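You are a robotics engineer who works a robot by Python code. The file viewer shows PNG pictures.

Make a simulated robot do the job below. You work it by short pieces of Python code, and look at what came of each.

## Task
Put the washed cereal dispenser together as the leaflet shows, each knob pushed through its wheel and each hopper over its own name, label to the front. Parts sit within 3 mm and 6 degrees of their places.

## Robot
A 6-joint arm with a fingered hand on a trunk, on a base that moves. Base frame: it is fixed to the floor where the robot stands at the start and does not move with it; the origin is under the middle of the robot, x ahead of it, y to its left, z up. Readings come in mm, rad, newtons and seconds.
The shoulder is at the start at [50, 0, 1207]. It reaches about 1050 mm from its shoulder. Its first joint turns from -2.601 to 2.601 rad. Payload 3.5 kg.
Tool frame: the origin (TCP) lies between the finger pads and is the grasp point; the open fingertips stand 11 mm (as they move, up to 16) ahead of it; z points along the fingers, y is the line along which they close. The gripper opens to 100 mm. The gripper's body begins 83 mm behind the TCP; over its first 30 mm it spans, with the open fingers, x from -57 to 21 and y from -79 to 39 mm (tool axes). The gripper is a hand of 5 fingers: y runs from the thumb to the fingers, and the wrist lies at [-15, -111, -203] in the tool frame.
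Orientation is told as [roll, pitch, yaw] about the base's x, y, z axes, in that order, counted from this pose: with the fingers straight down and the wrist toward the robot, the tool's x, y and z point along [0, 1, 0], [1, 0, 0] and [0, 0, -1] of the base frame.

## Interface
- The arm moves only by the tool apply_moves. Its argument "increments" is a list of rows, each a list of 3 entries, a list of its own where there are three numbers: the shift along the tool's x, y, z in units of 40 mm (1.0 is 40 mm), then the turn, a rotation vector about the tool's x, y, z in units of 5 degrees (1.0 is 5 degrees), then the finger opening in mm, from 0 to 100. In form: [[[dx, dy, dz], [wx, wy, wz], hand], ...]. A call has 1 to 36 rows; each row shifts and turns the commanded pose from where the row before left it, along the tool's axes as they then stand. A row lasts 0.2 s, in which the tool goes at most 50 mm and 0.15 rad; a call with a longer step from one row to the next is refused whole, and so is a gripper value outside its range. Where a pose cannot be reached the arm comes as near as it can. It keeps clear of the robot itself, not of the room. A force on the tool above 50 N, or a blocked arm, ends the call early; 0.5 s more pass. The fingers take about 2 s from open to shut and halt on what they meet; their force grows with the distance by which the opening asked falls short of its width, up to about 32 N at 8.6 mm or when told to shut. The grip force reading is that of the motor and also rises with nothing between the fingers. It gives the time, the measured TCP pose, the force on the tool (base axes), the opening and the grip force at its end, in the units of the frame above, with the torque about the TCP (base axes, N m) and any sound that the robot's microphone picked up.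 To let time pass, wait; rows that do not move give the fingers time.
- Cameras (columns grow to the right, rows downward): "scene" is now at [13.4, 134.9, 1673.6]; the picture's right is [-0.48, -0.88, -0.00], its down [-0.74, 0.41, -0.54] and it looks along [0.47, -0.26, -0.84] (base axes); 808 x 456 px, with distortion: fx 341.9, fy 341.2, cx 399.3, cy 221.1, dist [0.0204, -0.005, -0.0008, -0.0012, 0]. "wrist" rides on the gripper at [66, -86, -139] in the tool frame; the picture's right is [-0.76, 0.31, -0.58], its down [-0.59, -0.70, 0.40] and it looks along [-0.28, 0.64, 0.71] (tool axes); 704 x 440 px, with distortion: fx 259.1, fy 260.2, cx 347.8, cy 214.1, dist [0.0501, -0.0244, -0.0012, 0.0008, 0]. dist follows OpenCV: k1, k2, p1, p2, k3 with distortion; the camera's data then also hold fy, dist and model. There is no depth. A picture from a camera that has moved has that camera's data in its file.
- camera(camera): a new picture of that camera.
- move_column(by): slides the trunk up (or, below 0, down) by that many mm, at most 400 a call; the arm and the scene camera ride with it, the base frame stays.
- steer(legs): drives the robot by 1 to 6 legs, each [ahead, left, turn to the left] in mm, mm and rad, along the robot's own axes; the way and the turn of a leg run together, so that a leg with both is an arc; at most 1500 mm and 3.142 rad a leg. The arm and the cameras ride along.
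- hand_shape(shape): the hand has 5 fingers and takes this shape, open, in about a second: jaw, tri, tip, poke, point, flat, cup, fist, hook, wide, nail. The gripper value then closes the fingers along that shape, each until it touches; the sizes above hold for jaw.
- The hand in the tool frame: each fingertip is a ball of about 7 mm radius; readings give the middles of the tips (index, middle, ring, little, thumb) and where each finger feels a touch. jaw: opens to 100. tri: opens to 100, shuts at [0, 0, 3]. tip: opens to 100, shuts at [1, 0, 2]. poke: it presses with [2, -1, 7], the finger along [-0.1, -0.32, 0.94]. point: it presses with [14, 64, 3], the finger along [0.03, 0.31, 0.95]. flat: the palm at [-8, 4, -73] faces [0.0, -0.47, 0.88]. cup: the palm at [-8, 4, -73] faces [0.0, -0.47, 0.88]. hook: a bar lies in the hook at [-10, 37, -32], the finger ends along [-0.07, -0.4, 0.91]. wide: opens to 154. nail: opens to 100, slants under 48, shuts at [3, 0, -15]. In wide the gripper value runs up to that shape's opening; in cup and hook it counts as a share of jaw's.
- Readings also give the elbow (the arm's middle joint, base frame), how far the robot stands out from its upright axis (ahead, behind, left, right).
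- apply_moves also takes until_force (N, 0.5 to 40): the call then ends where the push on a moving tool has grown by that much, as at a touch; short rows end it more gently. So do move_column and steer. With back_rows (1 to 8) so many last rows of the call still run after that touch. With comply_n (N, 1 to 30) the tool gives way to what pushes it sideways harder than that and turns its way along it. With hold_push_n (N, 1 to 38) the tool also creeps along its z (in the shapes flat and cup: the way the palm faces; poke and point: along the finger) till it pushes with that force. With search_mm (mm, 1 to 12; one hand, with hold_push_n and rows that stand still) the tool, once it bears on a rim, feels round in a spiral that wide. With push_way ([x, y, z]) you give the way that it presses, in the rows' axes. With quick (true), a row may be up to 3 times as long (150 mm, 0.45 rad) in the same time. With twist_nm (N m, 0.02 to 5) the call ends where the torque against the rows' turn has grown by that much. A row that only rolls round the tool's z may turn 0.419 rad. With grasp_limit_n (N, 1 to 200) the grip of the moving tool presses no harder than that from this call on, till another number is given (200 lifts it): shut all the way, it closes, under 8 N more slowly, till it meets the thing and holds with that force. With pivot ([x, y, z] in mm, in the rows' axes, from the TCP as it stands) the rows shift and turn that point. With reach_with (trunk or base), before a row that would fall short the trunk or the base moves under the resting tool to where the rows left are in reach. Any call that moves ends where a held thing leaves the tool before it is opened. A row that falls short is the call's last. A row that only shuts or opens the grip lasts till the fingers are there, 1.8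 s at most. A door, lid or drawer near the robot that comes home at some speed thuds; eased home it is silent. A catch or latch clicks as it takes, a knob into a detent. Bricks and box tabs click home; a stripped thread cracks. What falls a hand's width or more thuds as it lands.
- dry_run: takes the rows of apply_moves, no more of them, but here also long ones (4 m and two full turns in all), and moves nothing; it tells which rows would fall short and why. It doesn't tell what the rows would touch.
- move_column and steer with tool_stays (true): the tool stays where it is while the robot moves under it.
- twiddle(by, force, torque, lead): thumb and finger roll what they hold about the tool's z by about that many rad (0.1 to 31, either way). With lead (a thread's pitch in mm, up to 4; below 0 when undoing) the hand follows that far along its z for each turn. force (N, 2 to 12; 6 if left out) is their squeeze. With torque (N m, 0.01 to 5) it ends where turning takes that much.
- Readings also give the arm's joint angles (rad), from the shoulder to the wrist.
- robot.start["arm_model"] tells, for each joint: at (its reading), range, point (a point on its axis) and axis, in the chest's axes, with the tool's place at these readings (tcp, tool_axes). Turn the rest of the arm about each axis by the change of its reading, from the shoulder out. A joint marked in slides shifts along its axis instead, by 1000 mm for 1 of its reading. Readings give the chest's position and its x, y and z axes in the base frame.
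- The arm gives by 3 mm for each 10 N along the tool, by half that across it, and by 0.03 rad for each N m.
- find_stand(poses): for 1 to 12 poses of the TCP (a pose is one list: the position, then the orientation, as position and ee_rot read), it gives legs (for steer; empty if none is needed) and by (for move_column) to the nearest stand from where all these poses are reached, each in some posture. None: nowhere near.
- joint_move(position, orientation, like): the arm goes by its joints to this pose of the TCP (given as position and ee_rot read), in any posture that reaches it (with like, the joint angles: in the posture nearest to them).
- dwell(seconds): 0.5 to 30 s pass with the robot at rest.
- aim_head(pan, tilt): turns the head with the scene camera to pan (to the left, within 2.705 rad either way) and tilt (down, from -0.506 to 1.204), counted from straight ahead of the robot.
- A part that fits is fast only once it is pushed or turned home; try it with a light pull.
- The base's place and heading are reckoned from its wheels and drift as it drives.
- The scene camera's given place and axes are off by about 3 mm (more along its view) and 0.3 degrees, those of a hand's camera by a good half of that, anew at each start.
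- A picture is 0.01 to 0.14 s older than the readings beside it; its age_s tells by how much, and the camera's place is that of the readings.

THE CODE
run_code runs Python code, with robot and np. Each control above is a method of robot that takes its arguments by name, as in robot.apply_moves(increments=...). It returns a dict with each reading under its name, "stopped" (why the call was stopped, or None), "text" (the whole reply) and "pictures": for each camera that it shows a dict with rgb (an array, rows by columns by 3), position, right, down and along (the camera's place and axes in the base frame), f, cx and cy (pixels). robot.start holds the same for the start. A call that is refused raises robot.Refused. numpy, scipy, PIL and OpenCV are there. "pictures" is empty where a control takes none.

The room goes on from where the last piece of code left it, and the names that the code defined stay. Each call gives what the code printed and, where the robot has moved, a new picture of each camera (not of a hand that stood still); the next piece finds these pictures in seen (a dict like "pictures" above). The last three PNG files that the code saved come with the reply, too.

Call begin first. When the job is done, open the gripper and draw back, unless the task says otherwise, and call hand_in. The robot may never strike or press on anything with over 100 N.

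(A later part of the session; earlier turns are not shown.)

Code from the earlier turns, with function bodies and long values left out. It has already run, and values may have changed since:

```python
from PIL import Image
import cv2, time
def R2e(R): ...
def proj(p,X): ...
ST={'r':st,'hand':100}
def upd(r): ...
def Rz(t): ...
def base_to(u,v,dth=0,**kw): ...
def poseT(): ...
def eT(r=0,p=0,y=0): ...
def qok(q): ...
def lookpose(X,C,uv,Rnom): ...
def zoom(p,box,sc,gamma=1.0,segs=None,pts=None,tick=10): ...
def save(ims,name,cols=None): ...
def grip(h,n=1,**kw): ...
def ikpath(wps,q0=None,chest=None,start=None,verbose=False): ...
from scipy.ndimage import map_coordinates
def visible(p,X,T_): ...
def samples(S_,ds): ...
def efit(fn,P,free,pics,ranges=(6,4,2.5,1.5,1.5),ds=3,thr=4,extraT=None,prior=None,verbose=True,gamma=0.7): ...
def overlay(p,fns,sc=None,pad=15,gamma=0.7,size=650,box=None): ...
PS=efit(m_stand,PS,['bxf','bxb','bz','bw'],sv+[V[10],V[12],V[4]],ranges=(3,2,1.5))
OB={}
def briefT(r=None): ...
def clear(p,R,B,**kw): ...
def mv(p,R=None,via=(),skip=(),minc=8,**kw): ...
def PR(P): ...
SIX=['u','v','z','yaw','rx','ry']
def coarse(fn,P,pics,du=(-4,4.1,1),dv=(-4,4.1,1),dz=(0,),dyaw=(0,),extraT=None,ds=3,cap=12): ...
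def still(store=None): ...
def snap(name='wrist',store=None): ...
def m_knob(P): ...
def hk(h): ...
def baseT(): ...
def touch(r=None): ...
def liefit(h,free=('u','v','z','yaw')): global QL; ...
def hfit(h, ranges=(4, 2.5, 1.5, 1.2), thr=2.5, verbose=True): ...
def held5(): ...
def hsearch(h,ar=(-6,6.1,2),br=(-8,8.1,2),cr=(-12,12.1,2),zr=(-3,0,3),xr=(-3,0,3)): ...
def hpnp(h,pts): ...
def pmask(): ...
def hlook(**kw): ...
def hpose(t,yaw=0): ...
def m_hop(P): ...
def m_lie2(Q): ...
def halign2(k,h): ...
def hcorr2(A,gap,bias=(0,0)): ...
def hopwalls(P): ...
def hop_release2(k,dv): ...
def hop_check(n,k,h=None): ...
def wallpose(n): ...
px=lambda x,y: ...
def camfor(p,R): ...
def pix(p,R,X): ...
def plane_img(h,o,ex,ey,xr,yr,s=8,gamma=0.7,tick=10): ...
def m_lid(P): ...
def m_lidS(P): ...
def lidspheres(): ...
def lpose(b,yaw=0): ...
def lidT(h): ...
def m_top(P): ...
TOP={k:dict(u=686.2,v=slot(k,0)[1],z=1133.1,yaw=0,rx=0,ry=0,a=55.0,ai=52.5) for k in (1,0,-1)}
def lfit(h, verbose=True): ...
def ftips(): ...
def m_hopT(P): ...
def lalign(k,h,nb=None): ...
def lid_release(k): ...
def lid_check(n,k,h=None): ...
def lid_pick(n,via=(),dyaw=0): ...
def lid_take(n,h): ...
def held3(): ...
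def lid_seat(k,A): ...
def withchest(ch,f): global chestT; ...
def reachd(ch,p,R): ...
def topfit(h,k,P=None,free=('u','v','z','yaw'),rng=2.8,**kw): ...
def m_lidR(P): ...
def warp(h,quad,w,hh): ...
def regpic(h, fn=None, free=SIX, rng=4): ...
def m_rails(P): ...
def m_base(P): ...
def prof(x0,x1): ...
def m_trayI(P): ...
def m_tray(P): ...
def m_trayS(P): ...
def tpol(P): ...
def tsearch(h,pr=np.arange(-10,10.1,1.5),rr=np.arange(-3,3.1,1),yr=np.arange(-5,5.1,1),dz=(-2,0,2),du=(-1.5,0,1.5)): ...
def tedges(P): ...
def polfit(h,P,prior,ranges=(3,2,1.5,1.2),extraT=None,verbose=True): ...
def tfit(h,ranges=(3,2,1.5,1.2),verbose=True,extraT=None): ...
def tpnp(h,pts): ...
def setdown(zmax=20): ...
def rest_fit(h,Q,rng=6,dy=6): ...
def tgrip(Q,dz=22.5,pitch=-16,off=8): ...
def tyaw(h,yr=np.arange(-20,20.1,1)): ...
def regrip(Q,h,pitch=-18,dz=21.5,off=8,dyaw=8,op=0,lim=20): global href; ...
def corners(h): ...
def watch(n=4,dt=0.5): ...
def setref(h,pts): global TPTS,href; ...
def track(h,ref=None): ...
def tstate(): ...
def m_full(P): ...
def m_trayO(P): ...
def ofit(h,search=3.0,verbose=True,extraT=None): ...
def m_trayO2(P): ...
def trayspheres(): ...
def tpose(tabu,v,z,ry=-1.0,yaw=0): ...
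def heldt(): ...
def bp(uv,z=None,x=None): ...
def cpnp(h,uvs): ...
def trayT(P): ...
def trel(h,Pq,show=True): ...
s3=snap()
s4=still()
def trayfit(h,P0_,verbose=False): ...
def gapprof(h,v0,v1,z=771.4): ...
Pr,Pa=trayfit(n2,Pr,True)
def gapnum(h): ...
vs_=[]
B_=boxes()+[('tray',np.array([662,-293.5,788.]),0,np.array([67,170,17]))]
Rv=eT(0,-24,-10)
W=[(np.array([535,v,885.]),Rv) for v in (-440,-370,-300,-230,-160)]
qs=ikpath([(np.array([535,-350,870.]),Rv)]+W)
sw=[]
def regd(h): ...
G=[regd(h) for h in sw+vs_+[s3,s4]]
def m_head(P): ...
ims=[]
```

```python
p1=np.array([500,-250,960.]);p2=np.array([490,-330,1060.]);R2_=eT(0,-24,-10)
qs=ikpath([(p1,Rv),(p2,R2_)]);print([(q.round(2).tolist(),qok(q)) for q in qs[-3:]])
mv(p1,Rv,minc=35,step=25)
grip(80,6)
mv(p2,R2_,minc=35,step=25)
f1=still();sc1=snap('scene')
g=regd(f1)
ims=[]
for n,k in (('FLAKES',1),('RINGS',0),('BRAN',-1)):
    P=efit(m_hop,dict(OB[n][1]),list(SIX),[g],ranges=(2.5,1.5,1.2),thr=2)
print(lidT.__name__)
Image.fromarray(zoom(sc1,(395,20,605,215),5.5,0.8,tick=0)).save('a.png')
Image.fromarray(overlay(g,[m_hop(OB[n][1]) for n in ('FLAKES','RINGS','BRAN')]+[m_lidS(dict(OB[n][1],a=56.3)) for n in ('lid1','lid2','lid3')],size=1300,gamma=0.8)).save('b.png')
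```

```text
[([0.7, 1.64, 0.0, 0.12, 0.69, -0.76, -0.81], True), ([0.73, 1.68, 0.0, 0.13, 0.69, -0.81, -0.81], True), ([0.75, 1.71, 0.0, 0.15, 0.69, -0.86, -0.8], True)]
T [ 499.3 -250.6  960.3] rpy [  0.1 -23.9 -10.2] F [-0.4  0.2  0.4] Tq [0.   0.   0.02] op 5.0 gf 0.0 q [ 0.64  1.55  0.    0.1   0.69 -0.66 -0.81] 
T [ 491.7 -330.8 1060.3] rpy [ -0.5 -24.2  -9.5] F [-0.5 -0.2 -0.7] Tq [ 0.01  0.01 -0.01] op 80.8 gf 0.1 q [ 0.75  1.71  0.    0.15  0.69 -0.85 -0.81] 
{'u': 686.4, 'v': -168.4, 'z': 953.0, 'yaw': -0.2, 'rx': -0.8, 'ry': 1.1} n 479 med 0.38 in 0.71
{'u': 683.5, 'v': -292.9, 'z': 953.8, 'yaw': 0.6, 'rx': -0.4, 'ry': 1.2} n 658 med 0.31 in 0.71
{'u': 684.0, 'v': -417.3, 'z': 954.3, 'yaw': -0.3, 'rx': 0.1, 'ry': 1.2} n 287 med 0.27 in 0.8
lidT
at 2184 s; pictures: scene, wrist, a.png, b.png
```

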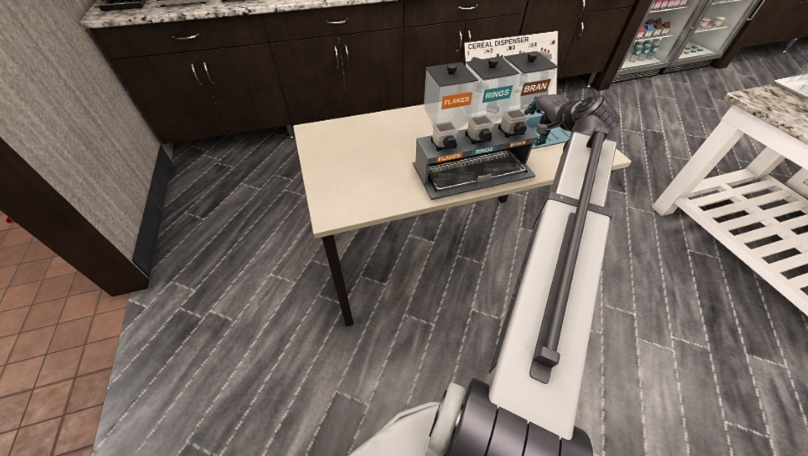

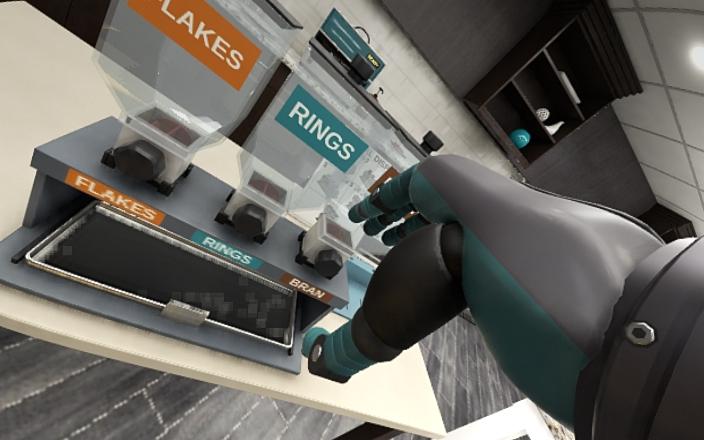

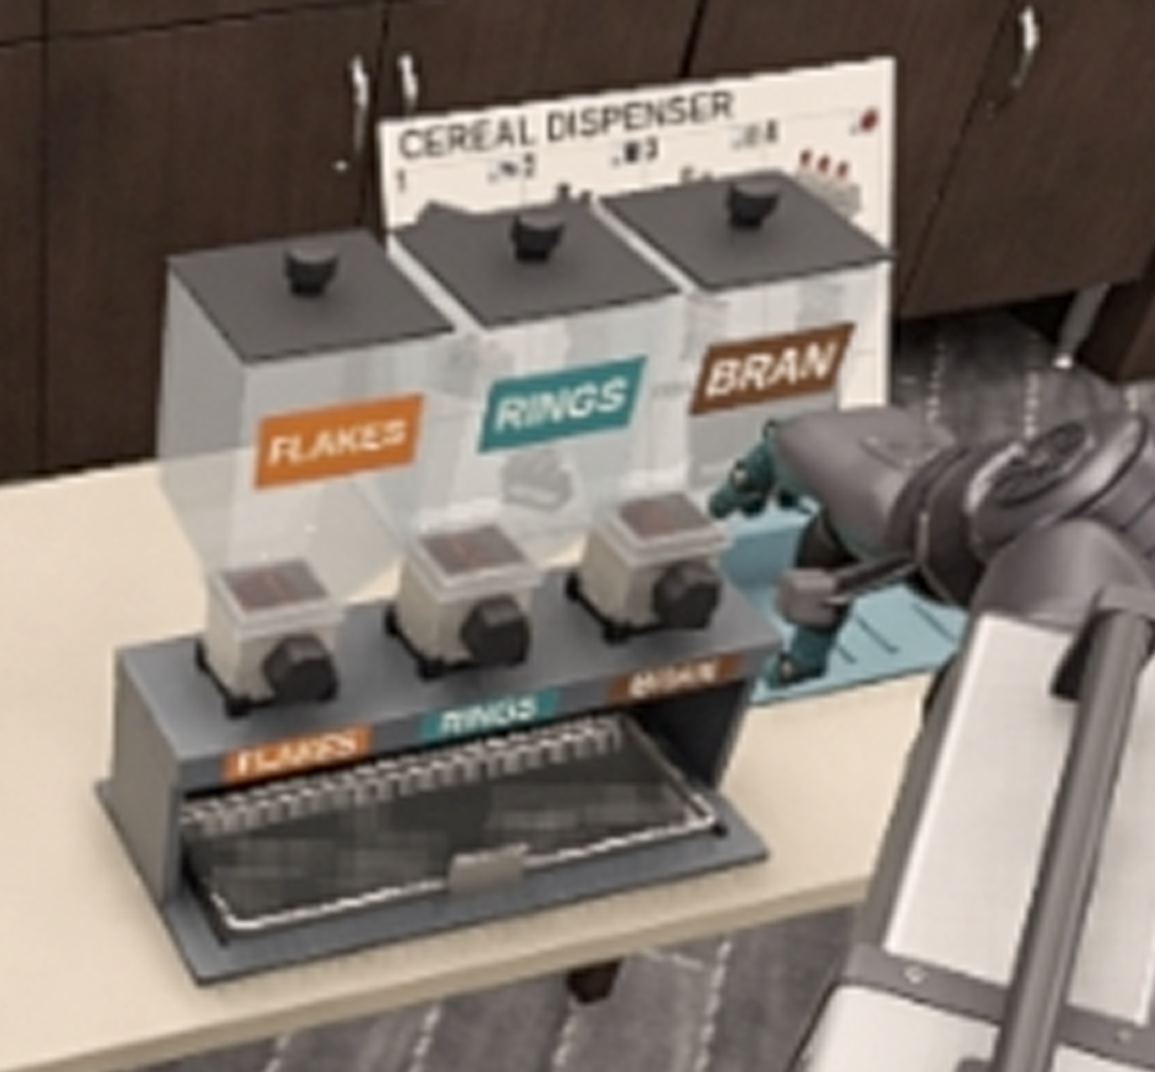

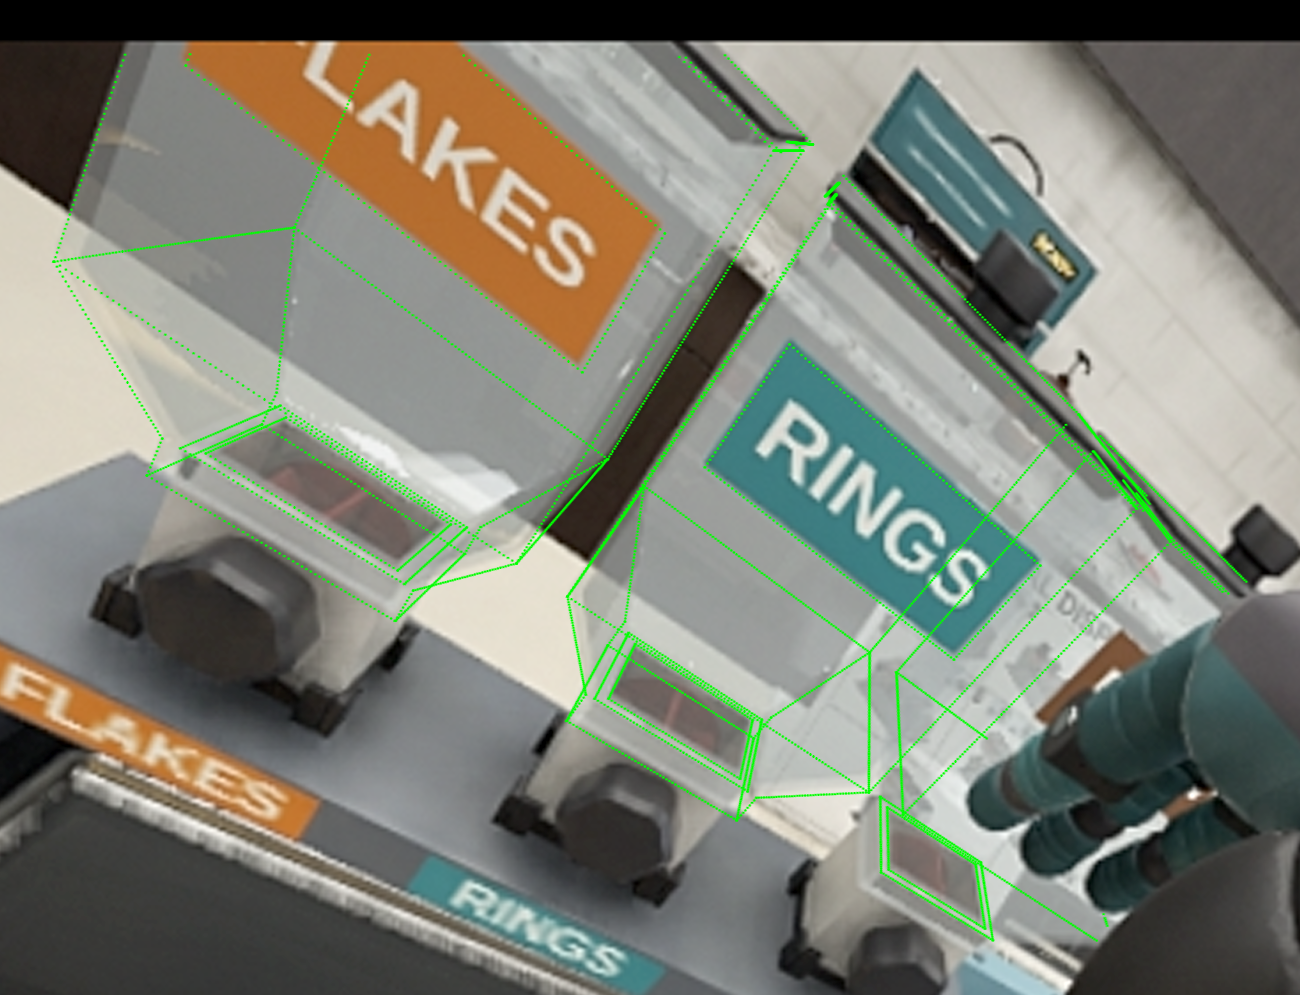

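```python
mv(np.array([492,-450,1060.]),R2_,minc=35,step=25,quiet=True);f2=still()
mv(np.array([492,-230,1060.]),R2_,minc=35,step=25,quiet=True);f3=still()
GG=[g,regd(f2),regd(f3)]+G[:5]
for n,k in (('FLAKES',1),('RINGS',0),('BRAN',-1)):
    P=efit(m_hop,dict(OB[n][1]),list(SIX),GG,ranges=(2.5,1.5,1.2),thr=2,verbose=False)
    t,R=PR(P);print(n,'foot off',(t-PR(OB[n][1])[0]).round(1),'top off',(t+R[:,2]*180-PR(OB[n][1])[0]-[0,0,180]).round(1),'angles',np.round([P['yaw'],P['rx'],P['ry']],1))
r=upd(robot.steer(legs=[[-150,0,0]]));print(r['stopped'],r['opening'])
r=upd(robot.dwell(seconds=3));print([l for l in r['text'].split('\n') if 'sound' in l or 'touch' in l])
sc2=snap('scene')
```

```text
FLAKES foot off [-0.8  0.3 -0.2] top off [ 2.7  1.7 -0.3] angles [-0.2 -0.5  1.1]
RINGS foot off [-0.9  0.8  0.1] top off [2.7 0.4 0.1] angles [0.6 0.1 1.2]
BRAN foot off [-1.2  0.8  0.3] top off [2.  0.9 0.2] angles [ 0.1 -0.   1. ]
None 80.8
[]
at 2195 s; pictures: scene, wrist
```

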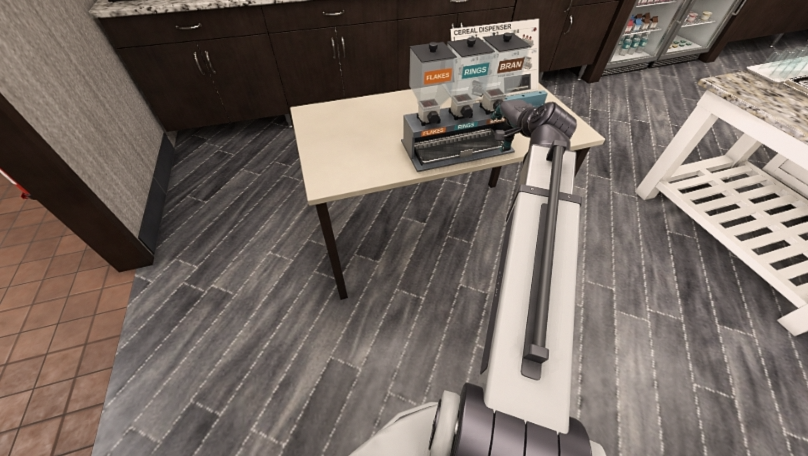

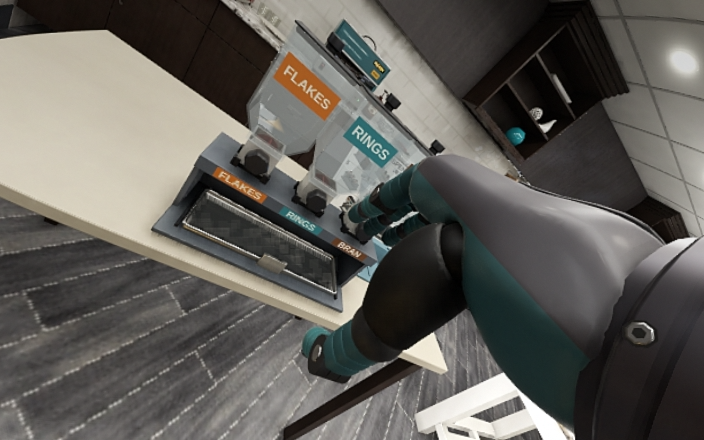

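```python
print({k:{a:round(float(b),1) for a,b in v.items()} for k,v in TOP.items()})
print({a:round(float(b),1) for a,b in OB['RINGS'][1].items()})
ims=[]
for gg in (GG[0],GG[2]):
    Ps_=[efit(m_hop,dict(OB[n][1]),list(SIX),[gg],ranges=(2.5,1.5,1.2),thr=2,verbose=True) for n in ('FLAKES','RINGS')]
# side-on evidence: last picture
h=snap()
print(baseT())
```

```text
{1: {'u': 686.2, 'v': -168.5, 'z': 1133.4, 'yaw': 0.0, 'rx': 0.0, 'ry': 0.0, 'a': 55.0, 'ai': 52.5}, 0: {'u': 686.2, 'v': -293.5, 'z': 1133.4, 'yaw': 0.6, 'rx': 0.0, 'ry': 0.0, 'a': 55.0, 'ai': 52.5}, -1: {'u': 685.5, 'v': -419.0, 'z': 1133.4, 'yaw': 0.0, 'rx': 0.0, 'ry': 0.0, 'a': 55.0, 'ai': 52.5}}
{'u': 686.2, 'v': -293.5, 'z': 953.7, 'yaw': 0.0, 'a': 55.0, 'b': 54.9, 'H': 179.4, 'hs': 53.9, 'na': 27.0, 'nb': 30.8, 'nz': 11.4, 'ia': 22.3, 'ib': 26.8, 'lw': 44.8, 'l0': 110.1, 'l1': 149.4, 'rx': 0.0, 'ry': 0.0, 'sa': 30.2, 'sb': 34.0, 'sz': 13.0}
{'u': 686.4, 'v': -168.4, 'z': 953.0, 'yaw': -0.2, 'rx': -0.8, 'ry': 1.1} n 479 med 0.38 in 0.71
{'u': 683.5, 'v': -292.9, 'z': 953.8, 'yaw': 0.6, 'rx': -0.4, 'ry': 1.2} n 658 med 0.31 in 0.71
{'u': 684.3, 'v': -168.6, 'z': 952.9, 'yaw': -1.6, 'rx': -0.1, 'ry': 1.8} n 626 med 0.31 in 0.72
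{'u': 688.0, 'v': -293.9, 'z': 953.0, 'yaw': 0.9, 'rx': 0.4, 'ry': 1.7} n 482 med 0.34 in 0.73
[-342.47  111.02]
at 2195 s; pictures: none, as the robot has not moved
```

```python
base_to(-120,111) if False else None
X=np.array([686,-168.5,985.]);res=[]
for C in ([686,110,1000.],[686,140,1020.],[680,110,1030.],[686,170,1020.]):
    for uv in ((250,170),(230,200),(280,140),(200,180)):
        for yw in (-45,-60,-75):
            p,R=lookpose(X,np.array(C),uv,eT(0,-25,yw));e=np.degrees(R2e(R));c=clear(p,R,B_,op=80)
            res.append((C,uv,p.round(0),e.round(0),c))
for x in res[::3]: print(x)
```

```text
([686, 110, 1000.0], (250, 170), array([603., -45., 996.]), array([-19., -50., -80.]), (32.4, 'FLAKES', [6.0, 48.0, 3.0]))
([686, 110, 1000.0], (230, 200), array([ 610.,  -47., 1019.]), array([-28., -55., -71.]), (31.2, 'FLAKES', [6.0, 48.0, 3.0]))
([686, 110, 1000.0], (280, 140), array([602., -41., 967.]), array([-12., -42., -86.]), (34.9, 'FLAKES', [6.0, 47.0, 3.0]))
([686, 110, 1000.0], (200, 180), array([ 594.,  -37., 1022.]), array([-26., -57., -78.]), (47.1, 'FLAKES', [6.0, 47.0, 3.0]))
([686, 140, 1020.0], (250, 170), array([ 603.,  -14., 1009.]), array([-20., -46., -79.]), (58.9, 'FLAKES', [6.0, 48.0, 3.0]))
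([686, 140, 1020.0], (230, 200), array([ 611.,  -18., 1032.]), array([-28., -52., -70.]), (57.6, 'FLAKES', [6.0, 48.0, 3.0]))
([686, 140, 1020.0], (280, 140), array([602.,  -9., 981.]), array([-14., -38., -85.]), (61.1, 'FLAKES', [6.0, 48.0, 3.0]))
([686, 140, 1020.0], (200, 180), array([ 594.,   -9., 1036.]), array([-28., -53., -77.]), (70.6, 'FLAKES', [6.0, 47.0, 3.0]))
([680, 110, 1030.0], (250, 170), array([ 601.,  -45., 1013.]), array([-21., -43., -77.]), (29.1, 'FLAKES', [6.0, 48.0, 3.0]))
([680, 110, 1030.0], (230, 200), array([ 609.,  -50., 1035.]), array([-27., -49., -70.]), (24.8, 'FLAKES', [6.0, 47.0, 3.0]))
([680, 110, 1030.0], (280, 140), array([598., -39., 985.]), array([-14., -35., -83.]), (33.7, 'FLAKES', [6.0, 48.0, 3.0]))
([680, 110, 1030.0], (200, 180), array([ 592.,  -41., 1040.]), array([-28., -51., -75.]), (40.4, 'FLAKES', [6.0, 47.0, 3.0]))
([686, 170, 1020.0], (250, 170), array([ 603.,   16., 1010.]), array([-20., -47., -79.]), (88.5, 'FLAKES', [6.0, 48.0, 3.0]))
([686, 170, 1020.0], (230, 200), array([ 611.,   12., 1033.]), array([-28., -52., -71.]), (88.1, 'FLAKES', [6.0, 47.0, 3.0]))
([686, 170, 1020.0], (280, 140), array([602.,  21., 982.]), array([-14., -39., -85.]), (90.1, 'FLAKES', [6.0, 47.0, 3.0]))
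([686, 170, 1020.0], (200, 180), array([ 594.,   21., 1037.]), array([-28., -54., -77.]), (100.1, 'FLAKES', [6.0, 48.0, 3.0]))
at 2195 s; pictures: none, as the robot has not moved
```

```python
print(poseT()[0].round(0))
base_to(-342,470);print(poseT()[0].round(0))
base_to(-90,470);print(poseT()[0].round(0))
grip(10,5)
for C,uv,yw in (([686,150,1030.],(300,120),-50),([686,150,1030.],(280,140),-45),([670,150,1050.],(300,130),-45)):
    p,R=lookpose(X,np.array(C),uv,eT(0,-25,yw));e=np.degrees(R2e(R))
    qs=ikpath([(p,R)]);print(p.round(0),e.round(0),clear(p,R,B_,op=10),qs[-1].round(2),all(qok(q) for q in qs))
briefT()
```

```text
[ 344. -228. 1061.]
base [-345.44  348.66    0.  ] 0.2410220356742919 stopped in leg 1: the robot was blocked (the scanner: something stands in the base's way); the commanded pose is now the measured one
[ 342.    7. 1061.]
base [-343.13  344.06    0.  ] 0.2410220356742919 stopped in leg 1: the robot was blocked (the scanner: something stands in the base's way); the commanded pose is now the measured one
[ 348.    8. 1062.]
[603.   9. 968.] [-10. -31. -87.] (107.7, 'FLAKES', [6.0, 23.0, -26.0]) [ 0.15  1.54  0.    0.43 -1.2  -1.51  1.42] False
[601.   2. 988.] [-14. -36. -84.] (100.0, 'FLAKES', [6.0, 12.0, 3.0]) [ 0.15  1.54  0.    0.44 -1.3  -1.52  1.38] False
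[596.   5. 986.] [-12. -29. -82.] (103.8, 'FLAKES', [6.0, 12.0, 3.0]) [ 0.16  1.57  0.    0.42 -1.16 -1.45  1.32] False
T [ 348.3    8.5 1062.3] rpy [  0.1 -24.  -10. ] F [ 0.2 -0.5 -0.6] Tq [ 0.01  0.   -0.03] op 8.6 gf 0.0 q [ 0.61  1.73  0.    0.08  0.55 -0.79 -0.63] 
    mean force: [0.0, 0.08, -0.09]
    stops so far: 2
at 2206 s; pictures: scene, wrist
```

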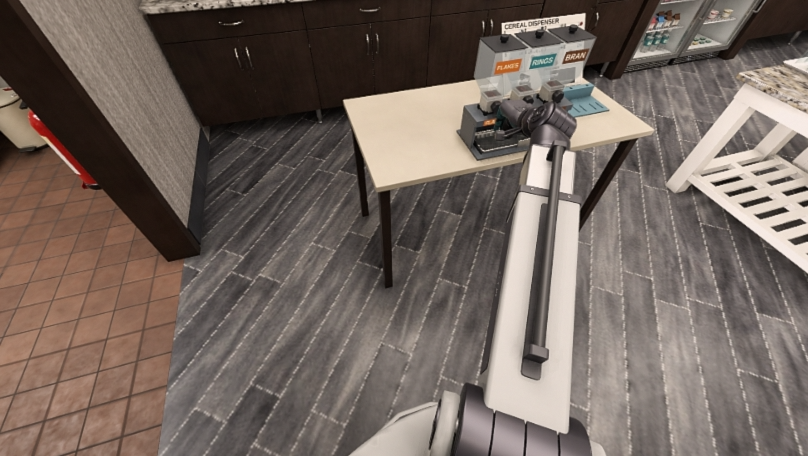

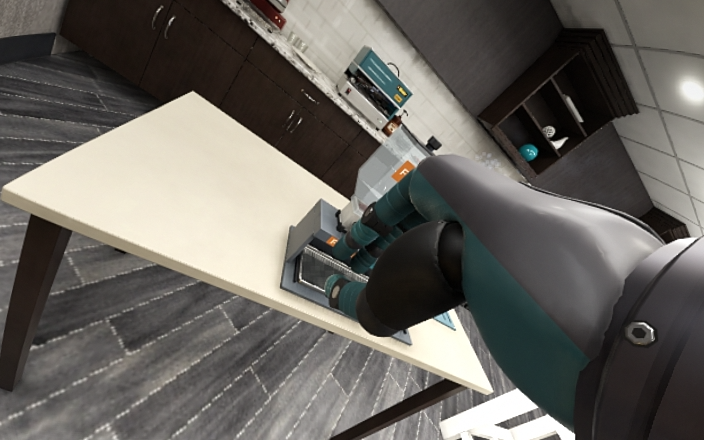

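```python
print(ST['r']['text'])
ims=[]
for pan,tilt in ((1.0,1.1),(1.7,1.1),(2.4,1.1),(1.7,0.6)):
    upd(robot.aim_head(pan=pan,tilt=tilt));ims.append(snap('scene'))
lv=ims
save([i['rgb'] for i in ims],'a.png',2)
```

```text
time: 2206.3
position: [347.2, -66.2, 1062.3]
ee_rot: [0.002, -0.419, -0.404]
wrist_force: [0.1, -0.5, -0.6]
mean force: [0.0, 0.08, -0.09]
wrist_torque: [0.01, 0.0, -0.03]
opening: 8.6
gripper_force: 0.0
shape: jaw
fingertips: [[5.5, 11.7, 3.2], [-11.4, 11.8, 3.7], [-27.6, 12.5, 0.4], [-42.3, 13.9, -11.4], [-0.3, -13.1, 2.4]]
joint angles: [0.614, 1.733, 0.0, 0.084, 0.548, -0.792, -0.627]
elbow: [106.0, 67.1, 1186.1]
joints allow a turn about the tool's z of: [2.967, -2.269]
trunk travel left (down, up): [-605.0, 105.0]
robot x, y, heading: [-249.9, 417.7, -0.225]
stands out: [721.0, 346.0, 310.0, 397.0]
chest position: [-248.2, 418.4, 1110.1]
chest axes: [[0.9743, -0.2253, 0.0008], [0.2253, 0.9743, 0.0001], [-0.0008, 0.0001, 1.0]]
head pan, tilt: [-0.3, 0.852]
stops so far: 2
at 2213 s; pictures: scene, wrist, a.png
```

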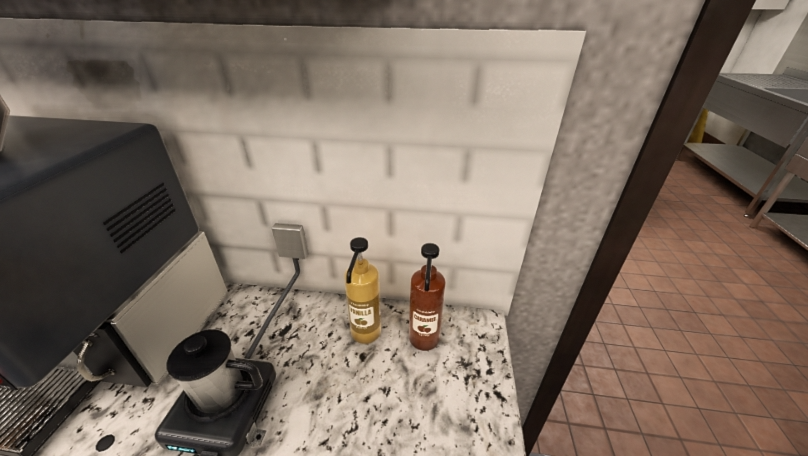

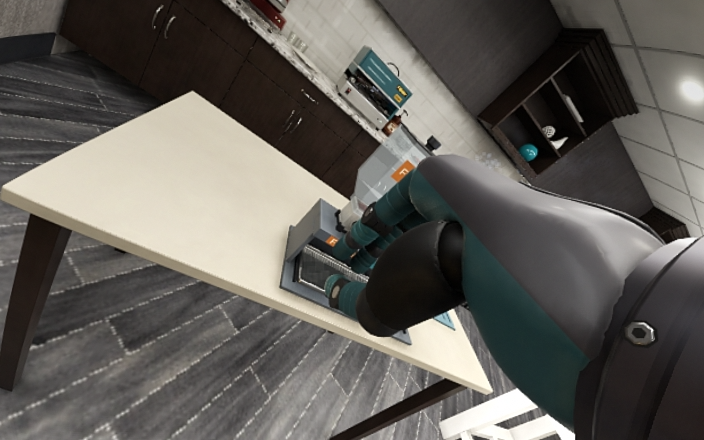

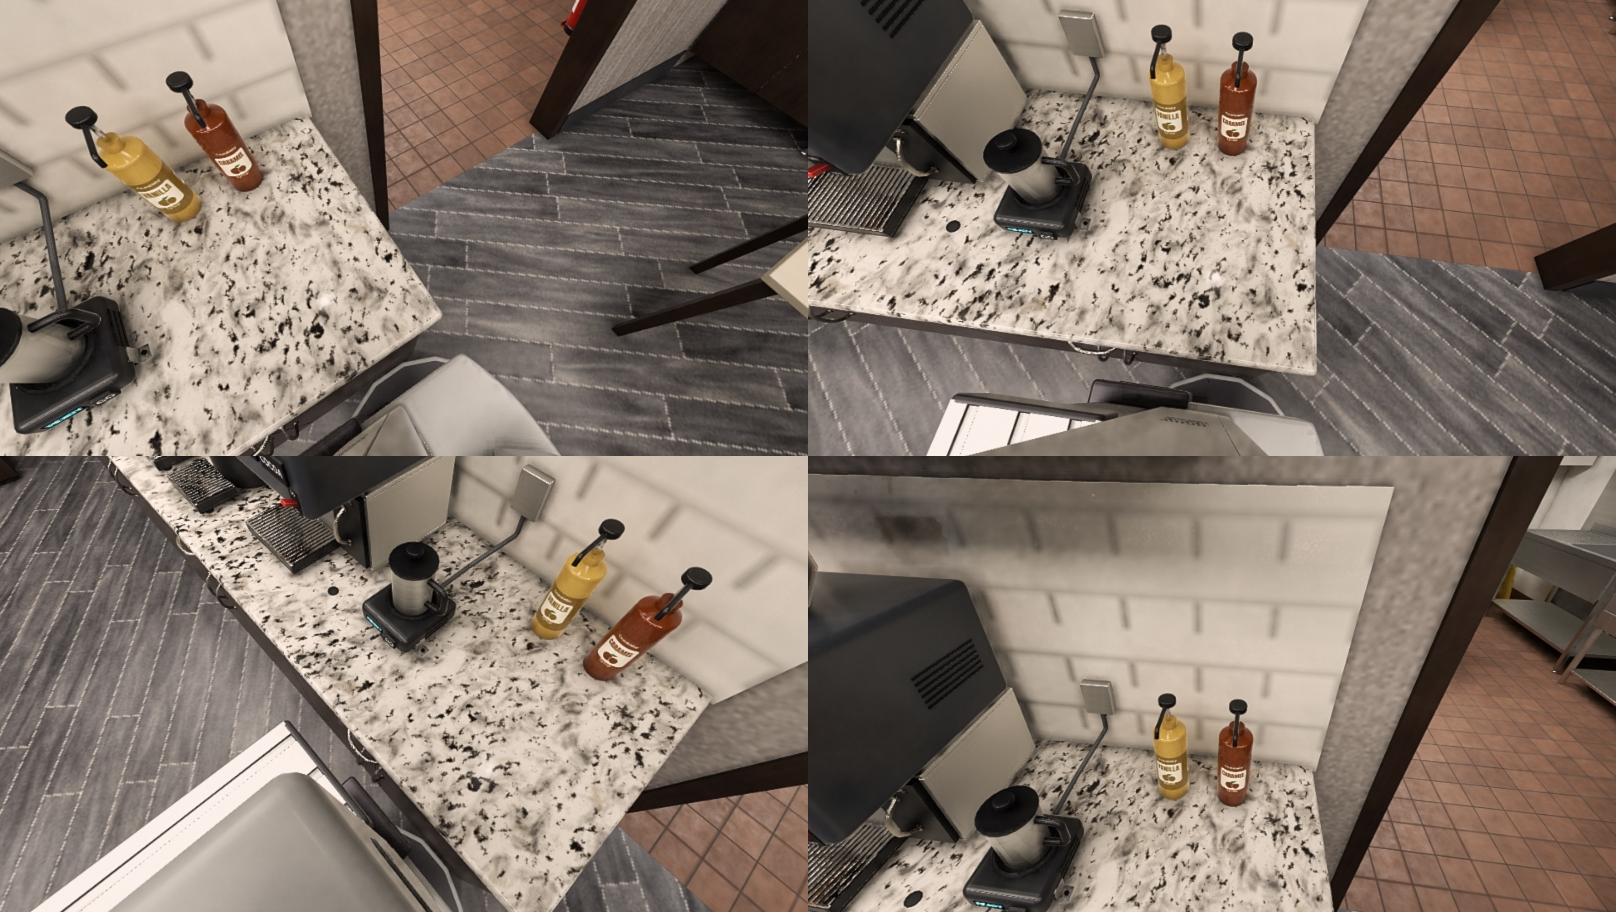

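```python
upd(robot.aim_head(pan=-0.3,tilt=0.85))
base_to(-343,110)
ex=np.vstack([m_knob(OB[n][1])[1] for n in ('k1','k2','k3')]+[trayT(Pr)])
for i,gg in enumerate(GG):
    P=efit(m_full,dict(PS,rx=0.,ry=0.),list(SIX),[gg],ranges=(2,1.5,1.2),gamma=0.6,extraT=ex)
```

```text
base [-338.71  111.17    0.  ] 0.5847967127527861 None
{'u': 686.4, 'v': -293.5, 'z': 898.4, 'yaw': -0.3, 'rx': -0.3, 'ry': 0.4} n 1035 med 0.31 in 0.74
{'u': 685.9, 'v': -293.5, 'z': 898.6, 'yaw': 0.1, 'rx': 0.1, 'ry': 0.4} n 909 med 0.3 in 0.8
{'u': 686.2, 'v': -293.5, 'z': 898.6, 'yaw': -0.3, 'rx': -0.2, 'ry': 0.5} n 855 med 0.31 in 0.75
{'u': 686.0, 'v': -293.5, 'z': 898.7, 'yaw': 0.0, 'rx': 0.1, 'ry': 0.5} n 458 med 0.25 in 0.79
{'u': 685.9, 'v': -293.5, 'z': 898.8, 'yaw': 0.2, 'rx': 0.2, 'ry': 0.2} n 556 med 0.36 in 0.7
{'u': 686.3, 'v': -293.5, 'z': 898.9, 'yaw': -0.1, 'rx': -0.2, 'ry': 0.3} n 574 med 0.32 in 0.74
{'u': 685.5, 'v': -293.3, 'z': 899.2, 'yaw': -0.2, 'rx': -0.2, 'ry': -0.3} n 632 med 0.33 in 0.73
{'u': 687.0, 'v': -293.5, 'z': 898.8, 'yaw': -0.2, 'rx': -0.3, 'ry': 1.0} n 578 med 0.38 in 0.63
at 2217 s; pictures: scene, wrist
```

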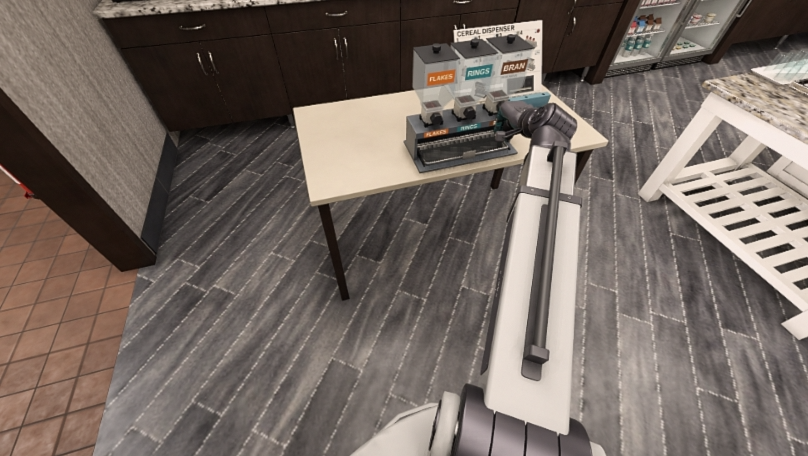

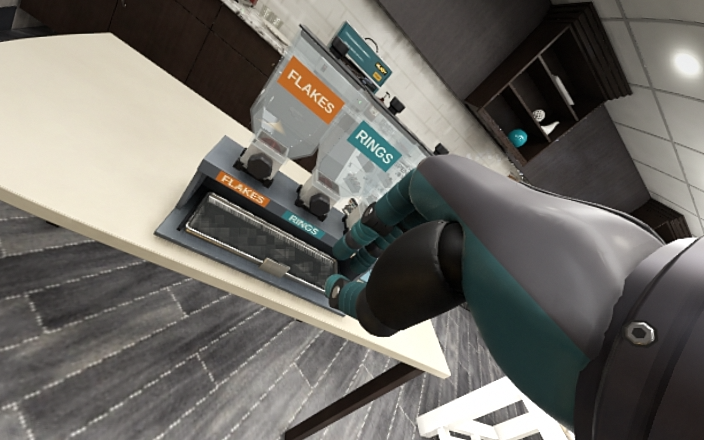

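```python
r=grip(90,8);r=upd(robot.dwell(seconds=2));briefT()
sc3=snap('scene')
Image.fromarray(zoom(sc3,(385,10,585,190),5.5,0.8,tick=0)).save('a.png')
```

```text
T [ 349.  -220.9 1062.4] rpy [  0.2 -24.   -9.9] F [-0.1  0.2 -1.3] Tq [0.   0.03 0.02] op 91.5 gf 0.0 q [ 0.61  1.73  0.    0.08  0.55 -0.79 -0.63] 
    mean force: [0.02, -0.04, -0.07]
    stops so far: 2
at 2222 s; pictures: scene, wrist, a.png
```

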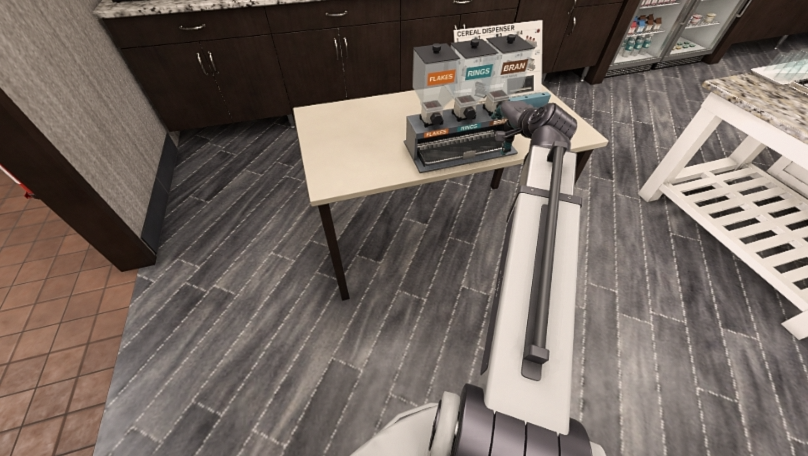

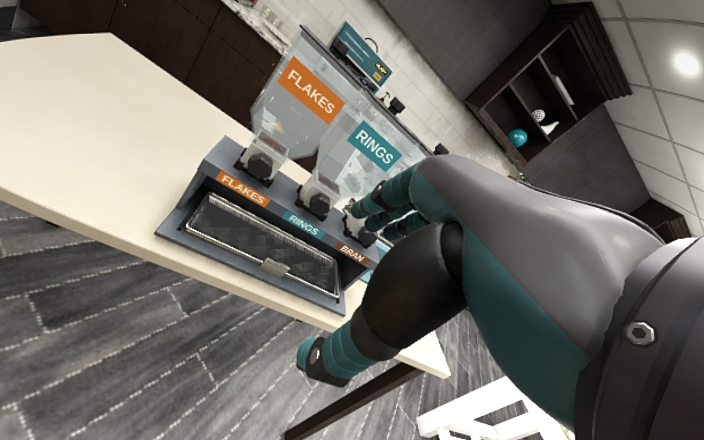

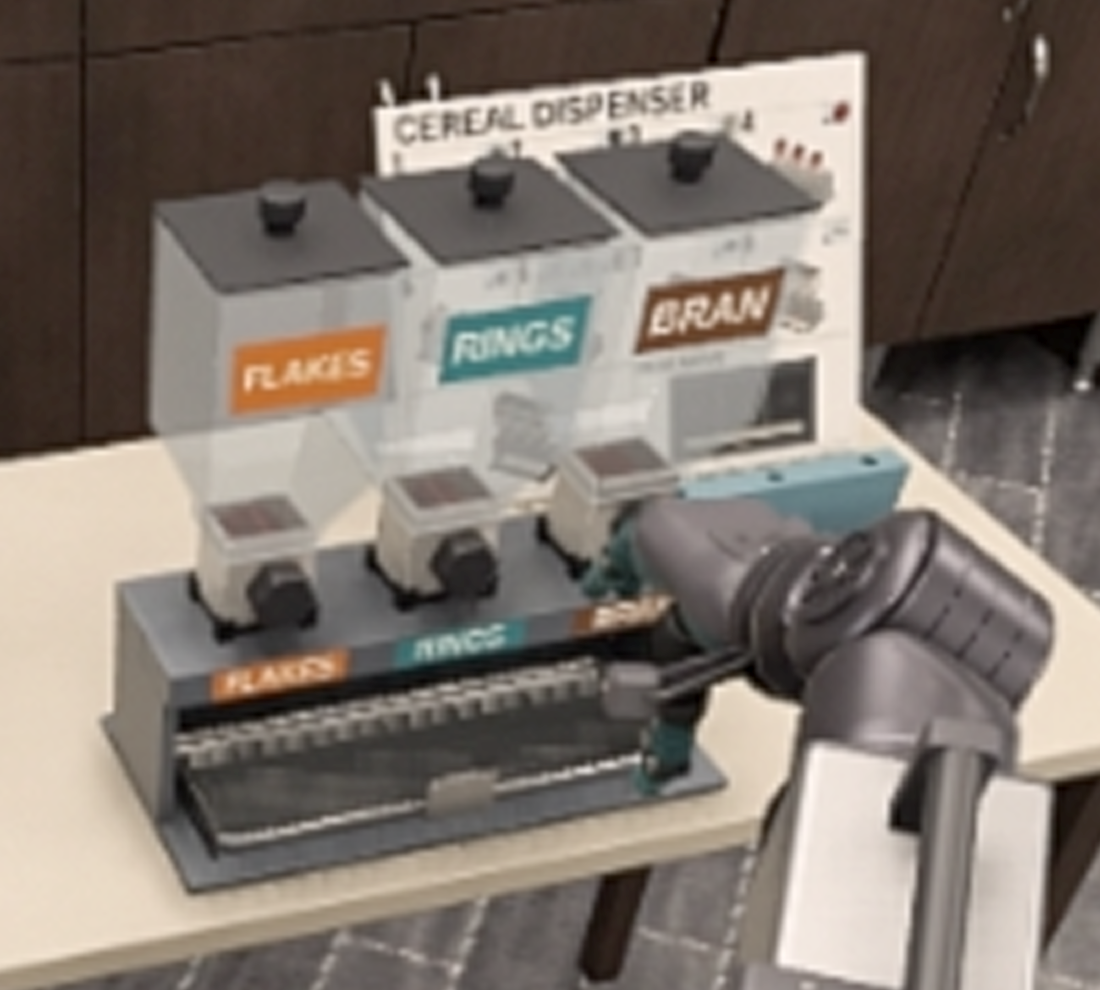

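Request:
hand_in()

```text
Handed in.
```

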